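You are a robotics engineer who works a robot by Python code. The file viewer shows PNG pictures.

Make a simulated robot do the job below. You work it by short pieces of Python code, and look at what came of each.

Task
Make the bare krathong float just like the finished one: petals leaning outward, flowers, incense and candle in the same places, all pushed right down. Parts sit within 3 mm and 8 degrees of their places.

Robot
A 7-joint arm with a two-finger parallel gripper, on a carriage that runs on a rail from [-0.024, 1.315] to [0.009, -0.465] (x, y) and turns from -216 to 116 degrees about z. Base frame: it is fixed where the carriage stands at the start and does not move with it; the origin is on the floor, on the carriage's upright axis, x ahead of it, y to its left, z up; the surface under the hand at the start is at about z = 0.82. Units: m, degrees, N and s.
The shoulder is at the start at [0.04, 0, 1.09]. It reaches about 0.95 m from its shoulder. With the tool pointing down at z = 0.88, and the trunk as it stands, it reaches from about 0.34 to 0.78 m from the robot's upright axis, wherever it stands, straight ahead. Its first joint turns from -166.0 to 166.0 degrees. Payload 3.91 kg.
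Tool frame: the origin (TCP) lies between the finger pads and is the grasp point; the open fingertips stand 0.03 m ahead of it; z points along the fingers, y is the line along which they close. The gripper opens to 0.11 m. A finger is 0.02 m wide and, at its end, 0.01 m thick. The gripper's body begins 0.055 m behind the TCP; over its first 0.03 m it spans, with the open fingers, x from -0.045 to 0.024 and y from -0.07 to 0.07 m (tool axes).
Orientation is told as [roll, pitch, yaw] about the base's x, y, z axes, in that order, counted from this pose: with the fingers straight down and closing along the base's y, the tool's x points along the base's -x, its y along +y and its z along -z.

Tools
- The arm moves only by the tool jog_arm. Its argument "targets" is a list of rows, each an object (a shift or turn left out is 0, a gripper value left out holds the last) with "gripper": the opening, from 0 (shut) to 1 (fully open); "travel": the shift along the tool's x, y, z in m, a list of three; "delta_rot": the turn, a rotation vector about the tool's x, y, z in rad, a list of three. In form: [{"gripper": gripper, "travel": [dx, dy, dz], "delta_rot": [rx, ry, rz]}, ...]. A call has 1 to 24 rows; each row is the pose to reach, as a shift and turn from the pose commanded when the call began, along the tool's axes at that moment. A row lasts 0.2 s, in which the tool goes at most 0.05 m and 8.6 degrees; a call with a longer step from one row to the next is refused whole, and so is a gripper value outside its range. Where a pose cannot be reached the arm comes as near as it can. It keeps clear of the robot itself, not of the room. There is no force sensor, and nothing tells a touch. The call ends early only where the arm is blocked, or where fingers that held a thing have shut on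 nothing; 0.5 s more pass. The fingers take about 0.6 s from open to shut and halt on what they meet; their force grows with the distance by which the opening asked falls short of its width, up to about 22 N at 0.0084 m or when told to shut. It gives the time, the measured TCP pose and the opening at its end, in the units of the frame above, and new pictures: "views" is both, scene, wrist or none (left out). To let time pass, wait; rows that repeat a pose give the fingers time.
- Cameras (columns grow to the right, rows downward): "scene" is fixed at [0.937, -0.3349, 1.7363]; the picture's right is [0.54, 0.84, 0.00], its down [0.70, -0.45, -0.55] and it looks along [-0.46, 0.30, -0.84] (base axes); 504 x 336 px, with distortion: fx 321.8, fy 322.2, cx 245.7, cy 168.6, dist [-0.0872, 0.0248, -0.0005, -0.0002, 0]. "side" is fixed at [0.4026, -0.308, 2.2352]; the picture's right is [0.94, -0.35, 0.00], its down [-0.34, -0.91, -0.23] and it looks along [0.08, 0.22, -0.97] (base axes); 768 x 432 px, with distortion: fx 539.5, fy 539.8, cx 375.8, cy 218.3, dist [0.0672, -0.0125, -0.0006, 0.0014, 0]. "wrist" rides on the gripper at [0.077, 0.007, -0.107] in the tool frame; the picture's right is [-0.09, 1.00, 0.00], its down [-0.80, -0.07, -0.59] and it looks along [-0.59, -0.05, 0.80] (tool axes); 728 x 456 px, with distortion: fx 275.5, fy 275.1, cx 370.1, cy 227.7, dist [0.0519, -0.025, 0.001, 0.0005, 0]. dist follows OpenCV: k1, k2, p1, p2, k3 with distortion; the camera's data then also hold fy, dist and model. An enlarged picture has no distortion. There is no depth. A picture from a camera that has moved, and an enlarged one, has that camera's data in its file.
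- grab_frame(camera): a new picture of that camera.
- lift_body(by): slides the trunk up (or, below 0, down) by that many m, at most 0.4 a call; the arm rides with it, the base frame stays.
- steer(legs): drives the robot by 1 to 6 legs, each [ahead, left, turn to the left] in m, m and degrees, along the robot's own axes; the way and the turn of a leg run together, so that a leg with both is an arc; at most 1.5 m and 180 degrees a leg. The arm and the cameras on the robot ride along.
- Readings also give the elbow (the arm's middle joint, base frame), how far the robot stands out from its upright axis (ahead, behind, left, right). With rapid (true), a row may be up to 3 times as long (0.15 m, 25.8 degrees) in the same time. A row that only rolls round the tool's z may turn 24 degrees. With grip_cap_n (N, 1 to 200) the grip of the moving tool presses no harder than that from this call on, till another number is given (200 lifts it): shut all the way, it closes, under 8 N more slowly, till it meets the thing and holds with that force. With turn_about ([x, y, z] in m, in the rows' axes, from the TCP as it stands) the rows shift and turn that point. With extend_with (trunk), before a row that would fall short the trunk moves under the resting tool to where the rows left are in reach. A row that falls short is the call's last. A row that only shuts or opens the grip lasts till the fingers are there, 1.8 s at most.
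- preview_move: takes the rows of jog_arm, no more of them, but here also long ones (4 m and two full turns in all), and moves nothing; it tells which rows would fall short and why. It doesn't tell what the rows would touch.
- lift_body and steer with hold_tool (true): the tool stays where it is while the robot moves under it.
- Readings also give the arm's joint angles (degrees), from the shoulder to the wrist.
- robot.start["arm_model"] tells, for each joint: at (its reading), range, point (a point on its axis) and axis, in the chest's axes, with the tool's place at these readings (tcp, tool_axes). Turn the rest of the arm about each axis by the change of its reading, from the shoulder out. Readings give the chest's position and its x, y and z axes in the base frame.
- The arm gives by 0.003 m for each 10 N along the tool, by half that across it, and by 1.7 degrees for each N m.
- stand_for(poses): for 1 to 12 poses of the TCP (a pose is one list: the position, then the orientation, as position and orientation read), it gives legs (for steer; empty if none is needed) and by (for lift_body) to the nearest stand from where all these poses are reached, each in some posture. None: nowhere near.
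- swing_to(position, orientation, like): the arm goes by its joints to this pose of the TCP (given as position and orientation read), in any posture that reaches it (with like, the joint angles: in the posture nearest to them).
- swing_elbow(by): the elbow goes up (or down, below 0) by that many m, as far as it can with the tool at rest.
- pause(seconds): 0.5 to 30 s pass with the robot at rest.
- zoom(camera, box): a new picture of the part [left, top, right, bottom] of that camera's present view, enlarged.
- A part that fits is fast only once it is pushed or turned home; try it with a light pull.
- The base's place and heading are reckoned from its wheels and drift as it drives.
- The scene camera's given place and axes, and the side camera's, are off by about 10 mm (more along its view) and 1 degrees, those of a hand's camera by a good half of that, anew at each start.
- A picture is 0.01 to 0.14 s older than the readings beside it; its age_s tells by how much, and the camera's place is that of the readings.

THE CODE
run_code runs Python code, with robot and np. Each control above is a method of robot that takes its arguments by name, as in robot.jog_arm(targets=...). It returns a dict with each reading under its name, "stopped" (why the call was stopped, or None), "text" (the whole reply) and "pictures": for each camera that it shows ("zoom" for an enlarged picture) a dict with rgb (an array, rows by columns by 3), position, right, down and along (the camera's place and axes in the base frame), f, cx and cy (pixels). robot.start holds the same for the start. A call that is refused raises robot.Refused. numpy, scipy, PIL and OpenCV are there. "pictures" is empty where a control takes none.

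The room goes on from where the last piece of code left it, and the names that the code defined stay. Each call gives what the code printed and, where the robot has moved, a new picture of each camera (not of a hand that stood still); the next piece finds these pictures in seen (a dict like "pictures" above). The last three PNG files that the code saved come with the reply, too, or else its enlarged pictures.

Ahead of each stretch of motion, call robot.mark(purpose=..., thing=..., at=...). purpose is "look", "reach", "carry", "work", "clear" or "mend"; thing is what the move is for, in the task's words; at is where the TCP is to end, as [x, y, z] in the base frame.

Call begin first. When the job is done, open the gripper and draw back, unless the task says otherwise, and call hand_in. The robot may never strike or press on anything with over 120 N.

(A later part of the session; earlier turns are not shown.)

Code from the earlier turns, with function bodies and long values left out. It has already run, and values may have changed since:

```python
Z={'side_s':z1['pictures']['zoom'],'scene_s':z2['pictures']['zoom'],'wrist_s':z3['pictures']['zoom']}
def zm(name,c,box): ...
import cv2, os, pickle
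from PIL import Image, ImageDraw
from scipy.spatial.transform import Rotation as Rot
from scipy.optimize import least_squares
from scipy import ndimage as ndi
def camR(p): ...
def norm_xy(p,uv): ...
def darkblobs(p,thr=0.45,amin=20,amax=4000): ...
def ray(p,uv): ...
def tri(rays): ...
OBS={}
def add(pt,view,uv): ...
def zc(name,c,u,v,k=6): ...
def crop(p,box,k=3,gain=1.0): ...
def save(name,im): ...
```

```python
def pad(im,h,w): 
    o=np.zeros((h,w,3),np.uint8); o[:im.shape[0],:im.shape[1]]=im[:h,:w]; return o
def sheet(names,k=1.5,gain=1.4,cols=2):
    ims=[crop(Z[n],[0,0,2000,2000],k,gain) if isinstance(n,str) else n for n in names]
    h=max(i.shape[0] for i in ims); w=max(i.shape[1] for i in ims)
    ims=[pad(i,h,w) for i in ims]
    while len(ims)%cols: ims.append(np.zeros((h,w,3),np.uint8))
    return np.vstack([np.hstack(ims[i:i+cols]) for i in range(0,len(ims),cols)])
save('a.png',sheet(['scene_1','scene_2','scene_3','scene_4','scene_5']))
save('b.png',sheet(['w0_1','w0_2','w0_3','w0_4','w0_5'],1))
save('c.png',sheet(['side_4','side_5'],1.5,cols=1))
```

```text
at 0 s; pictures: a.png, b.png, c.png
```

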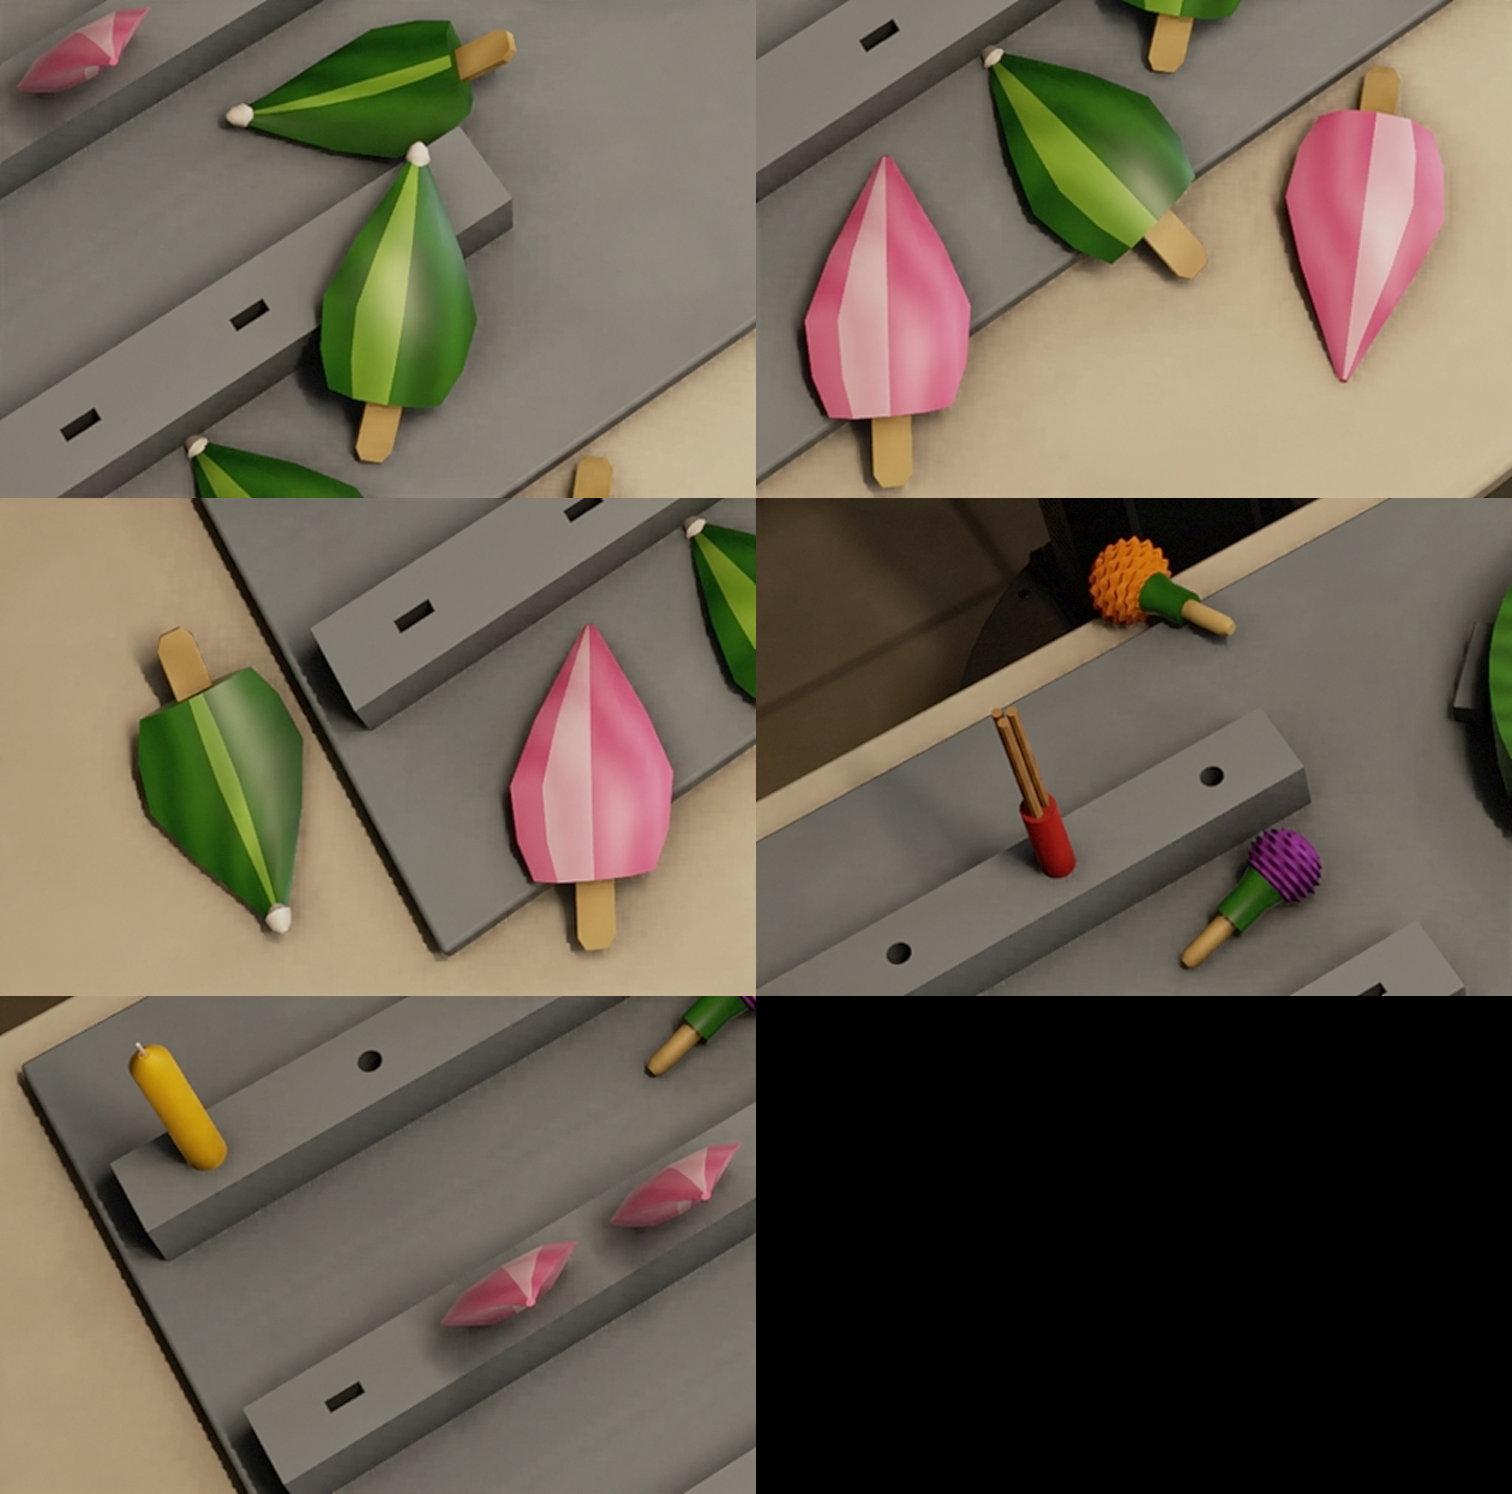

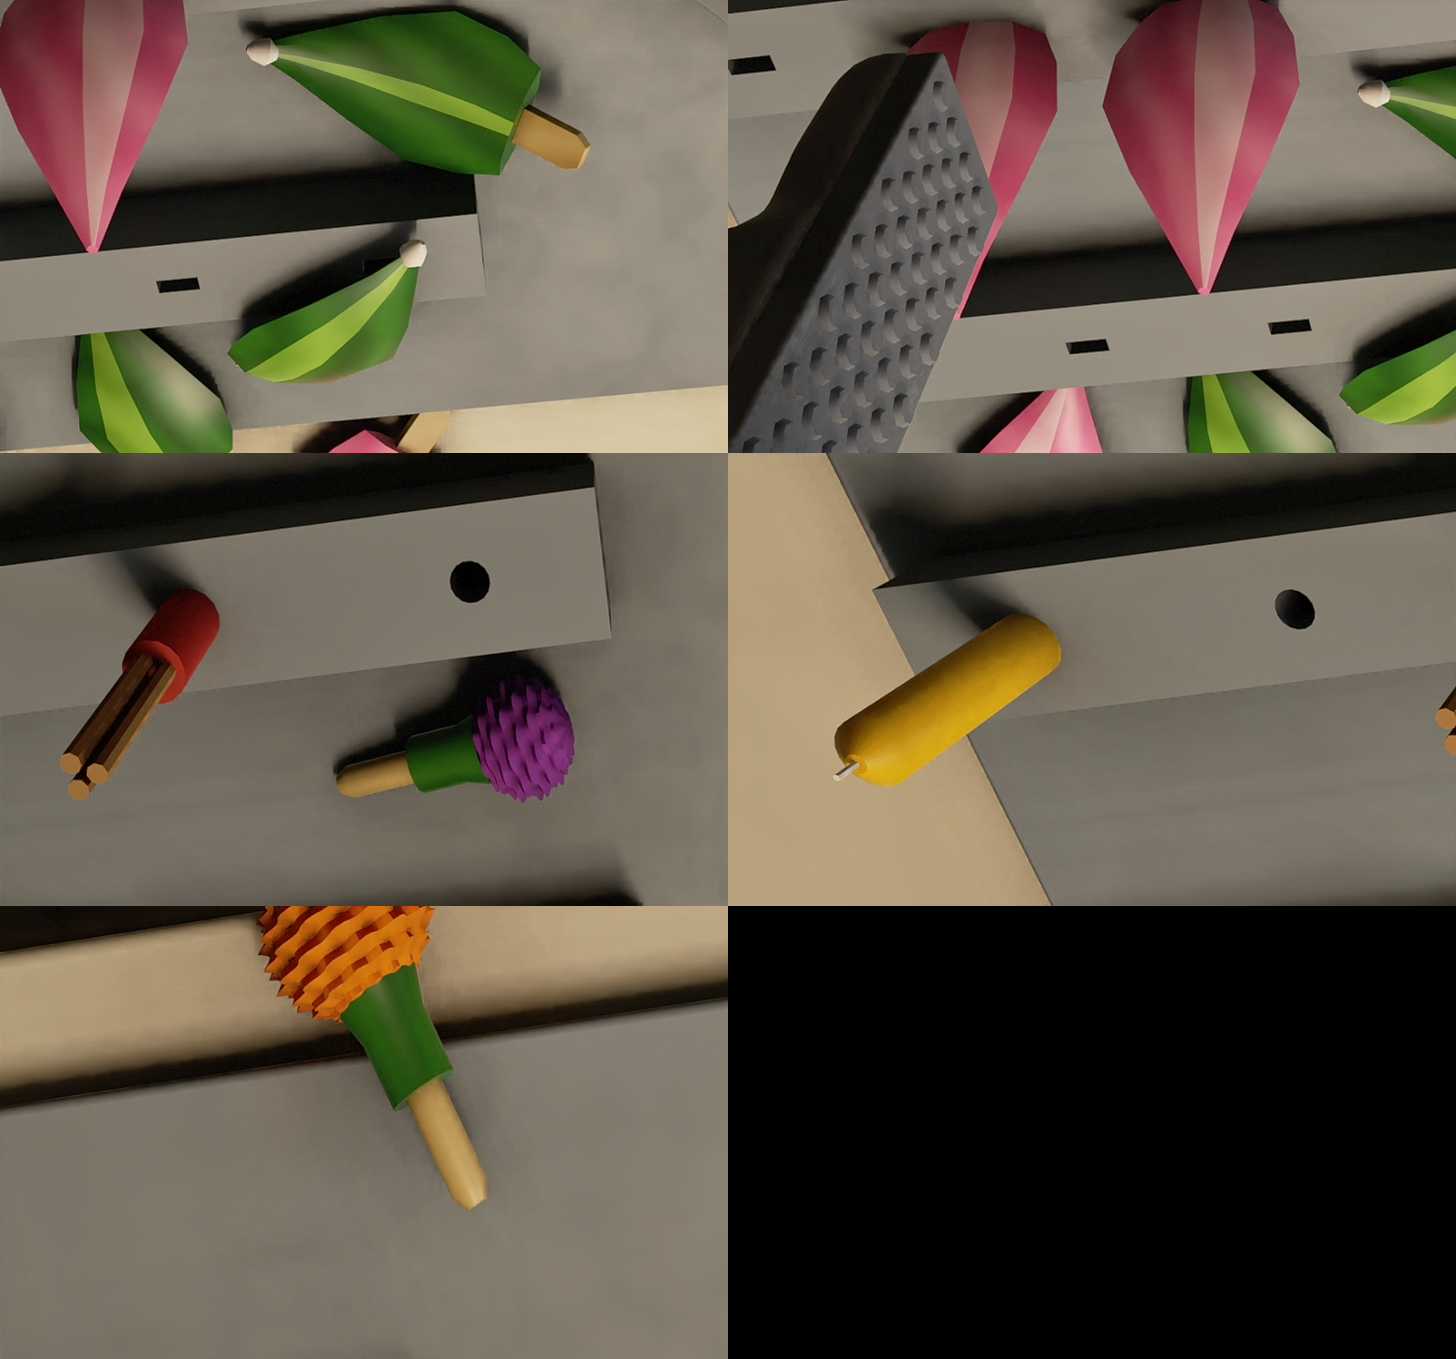

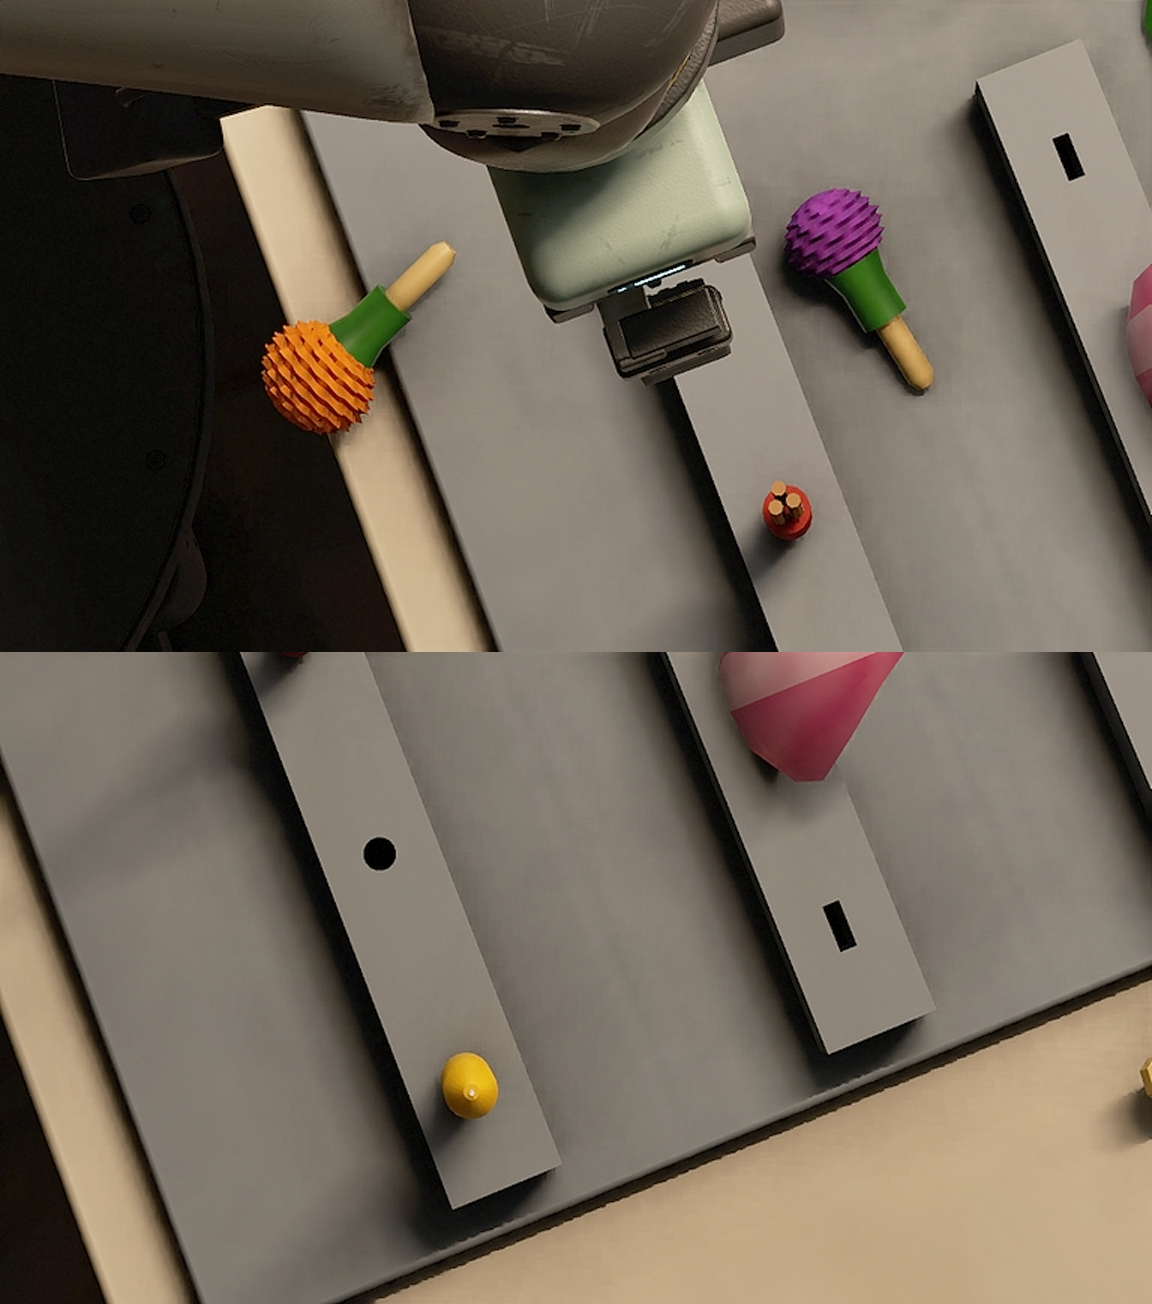

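```python
def blob(p,uv,r=30,frac=0.72):
    u,v=int(round(uv[0])),int(round(uv[1])); H,W=p['rgb'].shape[:2]
    l,t,rr,b=max(u-r,0),max(v-r,0),min(u+r+1,W),min(v+r+1,H)
    if rr-l<8 or b-t<8: return None
    g=p['rgb'][t:b,l:rr,:2].astype(float).mean(2)
    ref=np.median(np.r_[g[0],g[-1],g[:,0],g[:,-1]])
    lab,n=ndi.label(ndi.binary_fill_holes(g<ref*frac))
    best=None
    for i in range(1,n+1):
        ys,xs=np.nonzero(lab==i)
        if len(xs)<15: continue
        if xs.min()==0 or ys.min()==0 or xs.max()==g.shape[1]-1 or ys.max()==g.shape[0]-1: continue
        hull=cv2.convexHull(np.c_[xs,ys].astype(np.float32)); M=cv2.moments(hull)
        if M['m00']<1: continue
        c=np.array([xs.mean()+l,ys.mean()+t,len(xs)])
        d=np.hypot(c[0]-uv[0],c[1]-uv[1])
        if best is None or d<best[0]: best=(d,c)
    return None if best is None else best[1]
for n,v,uv in [('A1','w0_3',(470,128)),('A3','w0_4',(567,156)),('C2','w0_1',(178,285)),('C3','w0_2',(360,346)),('B1','w0_p',(459,38)),
  ('A1','scene_4',(304,185)),('A3','scene_5',(246,43)),('B4','scene_5',(229,267)),('C2','scene_1',(166,209)),('C3','scene_1',(53,283)),('C4','scene_3',(276,78)),('B1','scene_q',(373,201)),
  ('A3','side_5',(253,134)),('B4','side_5',(560,183)),('B1','side_4',(712,104)),('C2','side_1',(333,330)),('C3','side_2',(384,203)),('C4','side_2',(446,350))]:
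    c=blob(Z[v],uv); print(n,v,c); add(n,v,c)
zc('w0_6','wrist',235,200); 
add('B4','w0_6',blob(Z['w0_6'],(405,212),45))
# free points
for n,v,uv in [('G1t','side_1',(144.5,312.5)),('G1t','scene_1',(159,76.5)),('G1t','w0_1',(263,51)),
 ('G2t','side_1',(242,173)),('G2t','scene_1',(278.5,103)),('G2t','w0_1',(413,253)),
 ('G4t','side_3',(684.5,194.5)),('G4t','scene_3',(185.5,279.5)),
 ('SS','side_s6',(110+1003/2.5-.3,997/2.5-.3)),('SS','scene_s',(100+310/4-.4,20+755/4-.4)),('SS','w0_s1',(340/1.5,(1061-680)/1.5)),
 ('SW','side_s6',(110+124/2.5-.3,835/2.5-.3)),('SW','scene_s',(100+189/4-.4,20+199/4-.4)),
 ('SN','side_s6',(110+322/2.5-.3,40/2.5-.3)),('SN','scene_s',(100+879/4-.4,20+179/4-.4)),
 ('SE','side_s6',(110+1180/2.5-.3,194/2.5-.3)),('SE','scene_s',(100+1056/4-.4,20+730/4-.4)),('SE','wrist_s',(557,417)),
 ('wick','side_5',(471/1.5,(1093-652)/1.5)),('wick','scene_5',(139/1.5,(1044-996)/1.5)),('wick','w0_4',(837-728,776-453)),
 ('Swick','side_s6',(110+653/2.5-.3,482/2.5-.3)),('Swick','scene_s',(100+619/4-.4,20+415/4-.4)),('Swick','wrist_s',(655,281))]:
    add(n,v,uv)
CAL={'scene':np.zeros(6),'side':np.zeros(6),'wrist':np.zeros(6)}
def camof(v): return 'scene' if v.startswith('scene') else 'side' if v.startswith('side') else 'wrist'
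VCOR={}
def stop_of(v): return v.split('_')[0]
def pose_of(v,cal=None,vcor=None):
    cal=cal or CAL; vcor=VCOR if vcor is None else vcor
    p=Z[v]
    if '_R' not in p: p['_R']=camR(p)
    R=p['_R']; c=cal[camof(v)]
    o=np.array(p['position'])+R@c[:3]; R2=R@Rot.from_rotvec(c[3:]).as_matrix()
    s=stop_of(v)
    if s in vcor:
        o=o+vcor[s][:3]; R2=Rot.from_rotvec(vcor[s][3:]).as_matrix()@R2
    return o,R2
def proj(v,X,oR=None):
    o,R=oR or pose_of(v); p=Z[v]
    Y=(np.atleast_2d(X)-o)@R; x=Y[:,0]/Y[:,2]; y=Y[:,1]/Y[:,2]
    if p.get('dist') is not None:
        k1,k2,p1,p2,k3=p['dist']; r2=x*x+y*y; f=1+k1*r2+k2*r2*r2
        x,y=x*f+2*p1*x*y+p2*(r2+2*x*x), y*f+p1*(r2+2*y*y)+2*p2*x*y
    return np.c_[p['f']*x+p['cx'],p.get('fy',p['f'])*y+p['cy']]
def vray(v,uv):
    o,R=pose_of(v); d=R@np.r_[norm_xy(Z[v],uv)[0],1]; return o,d/np.linalg.norm(d)
def T3(*a): return tri([vray(v,uv) for v,uv in a])
def onz(v,uv,z):
    o,d=vray(v,uv); return o+d*(z-o[2])/d[2]
GEO=np.array([0.479,0.007,0.865,0.02,0.074,0.038, 0.845,0.02,0.065, 0.39,-0.15,0.48,-0.15,0.57,-0.15])
def geo_pts(g):
    P={}; c=g[:3]
    for a in range(0,360,45):
        t=np.radians(a)+g[3]; P['s%d'%a]=c+g[4]*np.array([np.cos(t),np.sin(t),0])
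    P['hC']=c.copy()
    for n,a in (('hE',0),('hN',90),('hS',270)):
        t=np.radians(a)+g[3]; P[n]=c+g[5]*np.array([np.cos(t),np.sin(t),0])
    d=np.array([np.sin(g[7]),-np.cos(g[7]),0])*g[8]
    for j,n in enumerate('ABC'):
        for i in range(4): P['%s%d'%(n,i+1)]=np.array([g[9+2*j],g[10+2*j],g[6]])+i*d
    return P
FREE={}; EXTRA=[]
def BA(verbose=True):
    global GEO,PTS
    gp=geo_pts(GEO); fr=[n for n in OBS if n not in gp and len(OBS[n])>1]
    for n in fr:
        if n not in FREE: FREE[n]=T3(*OBS[n].items())[0]
    views=sorted({v for o in OBS.values() for v in o}); stops=sorted({stop_of(v) for v in views if camof(v)=='wrist'})
    byv={v:[n for n in OBS if v in OBS[n] and (n in gp or n in fr)] for v in views}
    x0=np.r_[CAL['scene'],CAL['side'],CAL['wrist'],GEO,np.concatenate([FREE[n] for n in fr]),np.concatenate([VCOR.get(s,np.zeros(6)) for s in stops])]
    ng=len(GEO)
    def unpack(x):
        cal={'scene':x[:6],'side':x[6:12],'wrist':x[12:18]}; g=x[18:18+ng]; P=geo_pts(g)
        k=18+ng
        for n in fr: P[n]=x[k:k+3]; k+=3
        vc={}
        for s in stops: vc[s]=x[k:k+6]; k+=6
        return cal,g,P,vc
    def res(x,det=False):
        cal,g,P,vc=unpack(x); r=[]; D={}
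        for v in views:
            if not byv[v]: continue
            e=proj(v,np.array([P[n] for n in byv[v]]),pose_of(v,cal,vc))-np.array([OBS[n][v] for n in byv[v]])
            D[v]=e
            s0=0.35 if camof(v)!='wrist' else max(0.4,Z[v]['f']/1600)
            sg=np.array([s0 if n in gp else s0*2.5 for n in byv[v]])[:,None]
            r.append((e/sg).ravel())
        if det: return D
        for c,s in (('scene',1),('side',1),('wrist',0.55)):
            r.append(cal[c]/(s*np.array([.007,.007,.012,.012,.012,.012])))
        for s in stops: r.append(vc[s]/np.array([.00025]*3+[.0006]*3))
        for f in EXTRA: r.append(f(cal,g,P,vc))
        return np.concatenate(r)
    s=least_squares(res,x0,x_scale=0.001,loss='soft_l1',f_scale=2.0)
    cal,g,P,vc=unpack(s.x); CAL.update(cal); GEO=g; VCOR.update(vc); PTS=P
    for n in fr: FREE[n]=P[n]
    sd=np.sqrt(np.diag(np.linalg.inv(s.jac.T@s.jac)))
    if verbose:
        print('cost',s.cost,len(s.fun)); print('CAL',CAL); print('wrist sd',sd[12:18]); print('GEO',GEO); print('sd',sd[18:18+ng])
        print({v:round(float(np.abs(e).max()),1) for v,e in res(s.x,True).items()})
BA(); print(FREE)
```

```text
A1 w0_3 [ 469.4941  128.4525 1346.    ]
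A3 w0_4 [ 566.4908  155.9639 1247.    ]
C2 w0_1 [177.844  284.7011 532.    ]
C3 w0_2 [359.1434 346.1473 516.    ]
B1 w0_p [459.1102  38.4215 363.    ]
A1 scene_4 [303.4749 185.1788 179.    ]
A3 scene_5 [246.2245  42.9439 196.    ]
B4 scene_5 [229.3347 266.9551 245.    ]
C2 scene_1 [165.9498 209.5174 259.    ]
C3 scene_1 [ 53.1913 282.7762 277.    ]
C4 scene_3 [275.8309  78.261  272.    ]
B1 scene_q [372.9492 201.1525  59.    ]
A3 side_5 [252.6071 134.1837 392.    ]
B4 side_5 [559.2935 182.1642 402.    ]
B1 side_4 [711.9366 104.2617 363.    ]
C2 side_1 [333.6344 329.3468 372.    ]
C3 side_2 [383.2966 203.3517 381.    ]
C4 side_2 [445.8    350.0278 395.    ]
w0_6 5.99 times; it has an f, cx and cy of its own
cost 9.506901517614697 182
CAL {'scene': array([ 0.009 , -0.0019, -0.0097,  0.0013, -0.0097,  0.0107]), 'side': array([-0.0006, -0.0001,  0.0104,  0.0086, -0.004 , -0.009 ]), 'wrist': array([-0.0024, -0.0009, -0.0014, -0.0055, -0.0003,  0.0089])}
wrist sd [0.0035 0.0037 0.0047 0.002  0.0036 0.0046]
GEO [ 0.4786  0.0104  0.8692  0.0262  0.0746  0.0378  0.8553  0.0257  0.0636  0.404  -0.1756  0.5133 -0.1728  0.6227 -0.1699]
sd [0.004  0.004  0.0067 0.0056 0.0008 0.0004 0.0068 0.0056 0.0007 0.0038 0.0035 0.0039 0.0036 0.0044 0.0037]
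{'scene_1': 0.7, 'scene_3': 0.1, 'scene_4': 0.1, 'scene_5': 0.8, 'scene_b': 0.2, 'scene_q': 0.1, 'scene_s': 0.8, 'side_1': 0.5, 'side_2': 0.1, 'side_3': 0.0, 'side_4': 0.1, 'side_5': 0.6, 'side_b': 0.2, 'side_s6': 0.4, 'w0_1': 1.4, 'w0_2': 0.1, 'w0_3': 0.1, 'w0_4': 0.7, 'w0_6': 0.0, 'w0_b': 0.2, 'w0_p': 0.1, 'w0_s1': 0.9, 'wrist_s': 0.6}
{'G1t': array([ 0.5542, -0.1985,  0.8382]), 'G2t': array([ 0.611 , -0.1599,  0.8653]), 'G4t': array([ 0.6794, -0.4404,  0.8266]), 'SS': array([0.5683, 0.2184, 0.9271]), 'SW': array([0.436 , 0.2982, 0.9281]), 'SN': array([0.5166, 0.4302, 0.9277]), 'SE': array([0.6488, 0.35  , 0.9276]), 'wick': array([ 0.4087, -0.3663,  0.9365]), 'Swick': array([0.5421, 0.3242, 0.9391])}
at 0 s; pictures: 033_zoom.png
```

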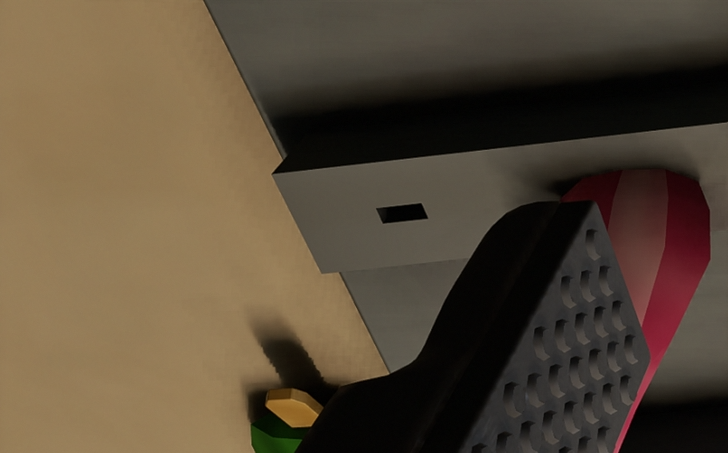

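```python
zc('w0_fl','wrist',235,240,3); zc('w0_fr','wrist',510,230,3); zc('w0_fr6','wrist',485,200,6); zc('scene_g','scene',190,90,4)
save('a.png',sheet(['w0_fl','w0_fr','w0_6','w0_fr6'],1,2.2))
save('b.png',sheet(['scene_g'],2.5,1.8,1))
```

```text
w0_fl 2.99 times; it has an f, cx and cy of its own
w0_fr 2.99 times; it has an f, cx and cy of its own
w0_fr6 5.97 times; it has an f, cx and cy of its own
scene_g 3.83 times; it has an f, cx and cy of its own
at 0 s; pictures: a.png, b.png
```

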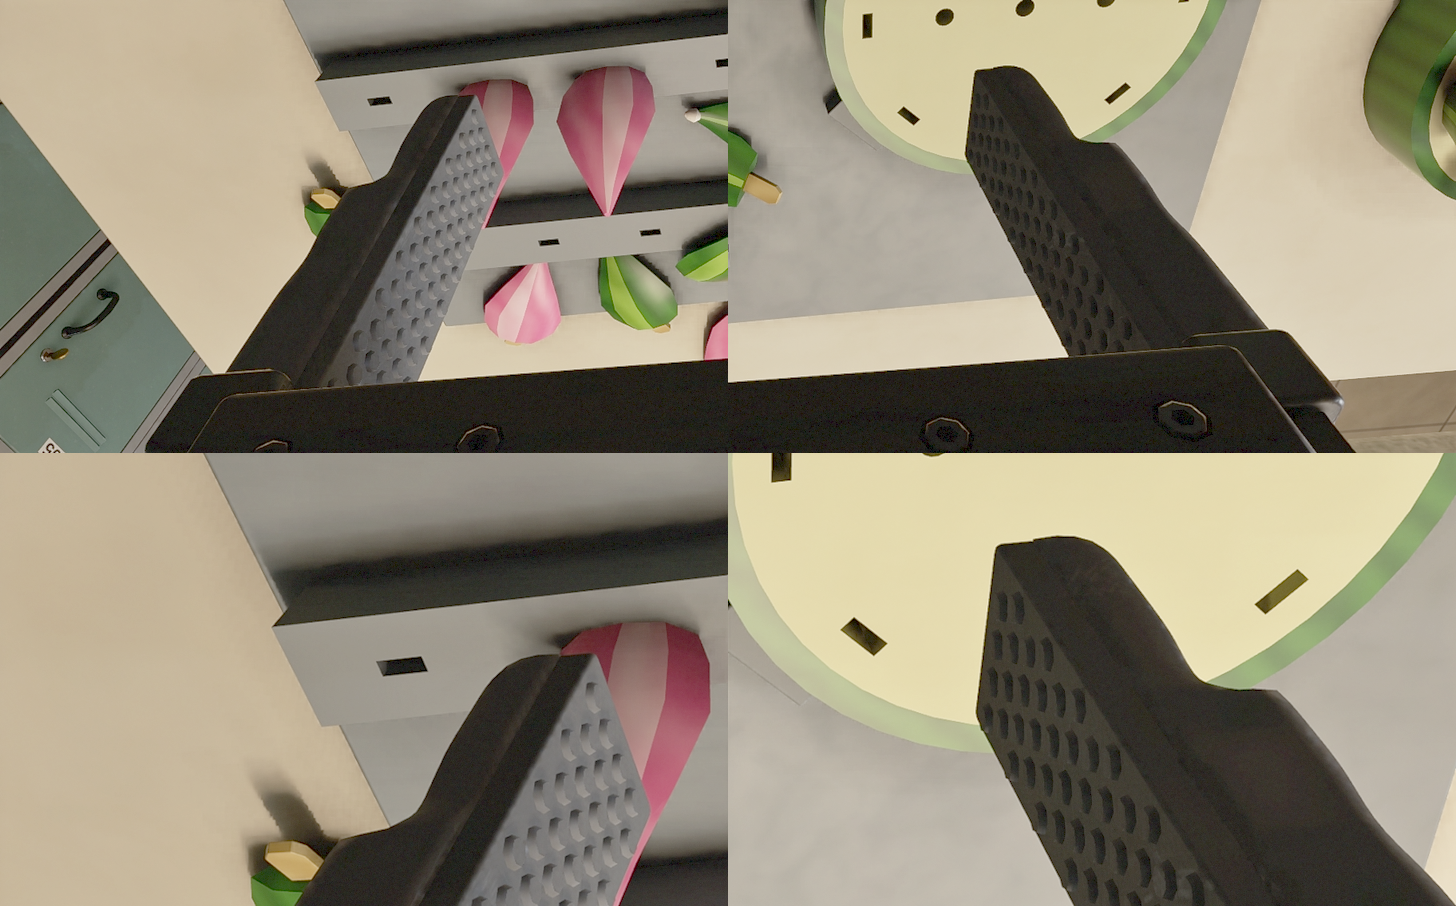

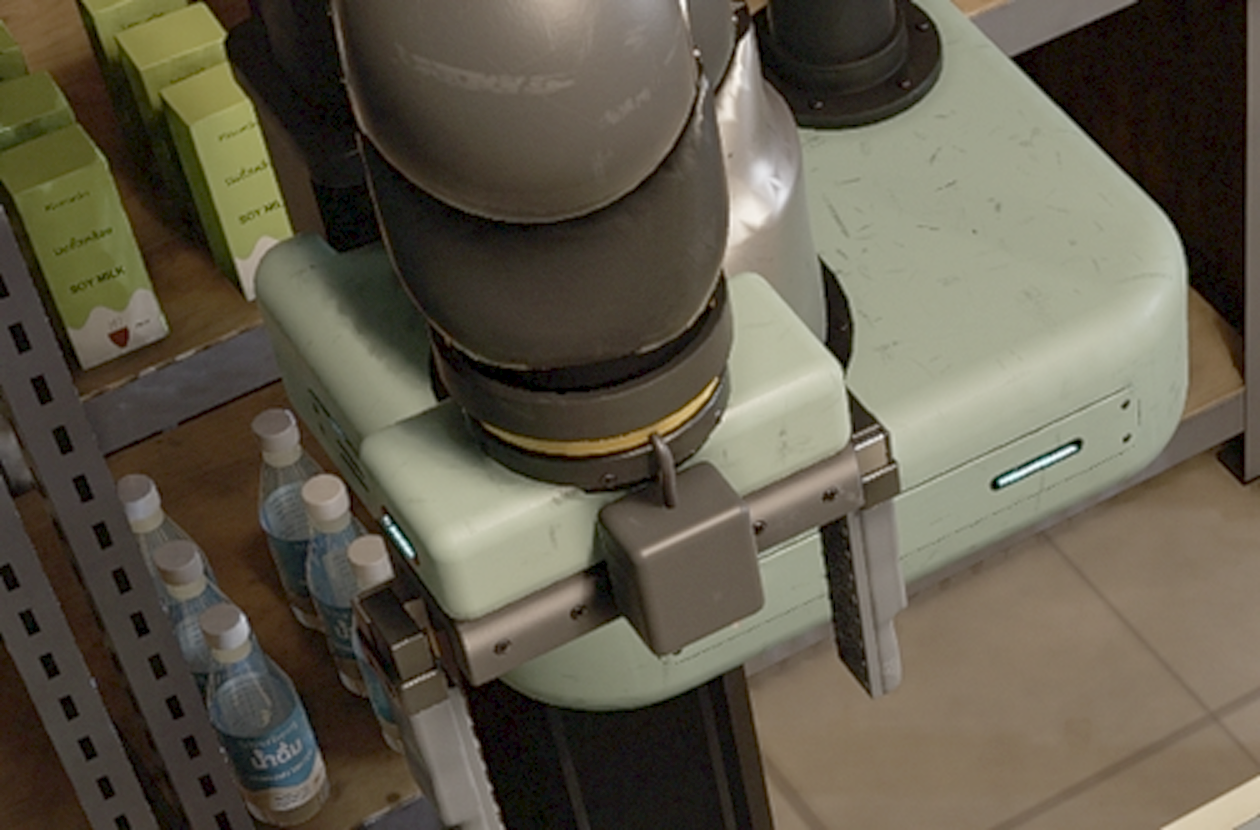

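```python
R0=np.diag([-1.,1,-1])
def Rof(rpy): return Rot.from_euler('xyz',rpy,degrees=True).as_matrix()@R0
def rpyof(R): return Rot.from_matrix(R@R0.T).as_euler('xyz',degrees=True)
TOOL={'w0':(np.array(robot.start['position']),Rof(robot.start['orientation']))}
def t2w(s,P): p,R=TOOL[s]; return p+np.atleast_2d(P)@R.T
def w2t(s,X): p,R=TOOL[s]; return (np.atleast_2d(X)-p)@R
print(proj('w0_6',t2w('w0',[[.01,-.055,.03],[-.01,-.055,.03]])), 'obs (597,202) (651,357)')
print(proj('w0_fr6',t2w('w0',[[.01,.055,.03],[-.01,.055,.03]])), 'obs (268,92) (247.5,267)')
def on_tool_y(v,uv,y):
    o,d=vray(v,uv); s=stop_of(v); o=w2t(s,o)[0]; d=d@TOOL[s][1]; return o+d*(y-o[1])/d[1]
for v,uv,y in [('w0_6',(597,202),-.055),('w0_6',(651,357),-.055),('w0_fr6',(268,92),.055),('w0_fr6',(247.5,267),.055),('w0_fl',(417,380),-.055),('w0_fl',(316,385),-.055),('w0_fr',(1070-728,356),.055),('w0_fr',(1153-728,349),.055)]:
    print(on_tool_y(v,uv,y))
print(proj('scene_g',t2w('w0',[[.01,.055,.03],[-.01,.055,.03]]))*2.5)
print('cam in tool',w2t('w0',Z['w0_6']['position']), TOOL['w0'][1].T@camR(Z['w0_6']))
```

```text
[[599.1561 159.0976]
 [657.7952 332.3133]] obs (597,202) (651,357)
[[304.9406  54.2125]
 [278.9305 240.9719]] obs (268,92) (247.5,267)
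[ 0.0074 -0.055   0.0264]
[-0.0106 -0.055   0.0265]
[0.002  0.055  0.0385]
[-0.0181  0.055   0.038 ]
[-0.0104 -0.055  -0.0268]
[ 0.0086 -0.055  -0.0436]
[-0.0173  0.055  -0.0199]
[ 0.0021  0.055  -0.0373]
[[833.5598 635.9403]
 [868.9533 680.0365]]
cam in tool [[ 0.0785  0.0067 -0.1079]] [[-0.0883 -0.8015 -0.5915]
 [ 0.9961 -0.0711 -0.0523]
 [-0.0001 -0.5938  0.8046]]
at 0 s; pictures: none, as the robot has not moved
```

```python
FING=[('w0_6',[.01,-.055,.0297],(597.5,201)),('w0_6',[-.01,-.055,.0297],(652,357)),('w0_fr6',[.01,.055,.0297],(268,91)),('w0_fr6',[-.01,.055,.0297],(247,267))]
def fing_res(cal,g,P,vc):
    r=[]
    for v,X,uv in FING: r.append((proj(v,t2w(stop_of(v),X),pose_of(v,cal,{}))[0]-uv)/6.0)
    return np.concatenate(r)
EXTRA[:]=[fing_res]
BA()
for v,X,uv in FING: print(proj(v,t2w('w0',X))[0]-uv)
def cmask(v,kind):
    rgb=cv2.GaussianBlur(Z[v]['rgb'],(0,0),0.6); hsv=cv2.cvtColor(rgb,cv2.COLOR_RGB2HSV).astype(int); h,s,vv=hsv[...,0],hsv[...,1],hsv[...,2]
    if kind=='pink': return ((h>163)|(h<9))&(s>35)&(vv>25)
    if kind=='green': return (h>32)&(h<80)&(s>60)&(vv>8)
    if kind=='purple': return (h>135)&(h<163)&(s>90)&(vv>12)
    if kind=='orange': return (h>3)&(h<17)&(s>205)&(vv>25)
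    if kind=='yellow': return (h>16)&(h<28)&(s>195)&(vv>25)
    if kind=='red': return ((h<6)|(h>172))&(s>150)&(vv>15)
    if kind=='wood': return (h>10)&(h<24)&(s>115)&(vv>25)
def showmask(v,m):
    im=crop(Z[v],[0,0,2000,2000],1,1.4); e=m^ndi.binary_erosion(m); im[e]=(0,255,255); return im
save('a.png',sheet([showmask(v,cmask(v,'pink')) for v in ['side_s','scene_s','w0_s2','w0_s1','w0_p','side_2','scene_5','scene_2']]))
save('b.png',sheet([showmask(v,cmask(v,'green')) for v in ['side_1','side_3','scene_1','scene_3','w0_1','scene_2']]))
```

```text
cost 11.554588784944965 190
CAL {'scene': array([ 0.0075, -0.006 , -0.0109,  0.0017, -0.0084,  0.0124]), 'side': array([-0.0042, -0.0011,  0.0059,  0.0087, -0.0044, -0.0068]), 'wrist': array([-0.0005, -0.0034, -0.0059, -0.0053, -0.0013,  0.0107])}
wrist sd [0.0006 0.0005 0.0009 0.002  0.003  0.0035]
GEO [ 0.4748  0.0129  0.8704  0.0241  0.0748  0.0379  0.8563  0.0236  0.0638  0.3996 -0.1734  0.5092 -0.1709  0.6189 -0.1683]
sd [0.0019 0.0016 0.0037 0.0044 0.0007 0.0004 0.0038 0.0044 0.0006 0.0012 0.0007 0.0021 0.0009 0.0031 0.0012]
{'scene_1': 0.7, 'scene_3': 0.1, 'scene_4': 0.1, 'scene_5': 0.9, 'scene_b': 0.2, 'scene_q': 0.2, 'scene_s': 0.8, 'side_1': 0.5, 'side_2': 0.1, 'side_3': 0.0, 'side_4': 0.1, 'side_5': 0.6, 'side_b': 0.2, 'side_s6': 0.5, 'w0_1': 1.4, 'w0_2': 0.1, 'w0_3': 0.1, 'w0_4': 0.4, 'w0_6': 0.1, 'w0_b': 0.2, 'w0_p': 0.1, 'w0_s1': 0.8, 'wrist_s': 0.6}
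[-1.316  -6.7342]
[1.9491 3.7065]
[1.2744 0.209 ]
[-0.103   3.5949]
at 0 s; pictures: a.png, b.png
```

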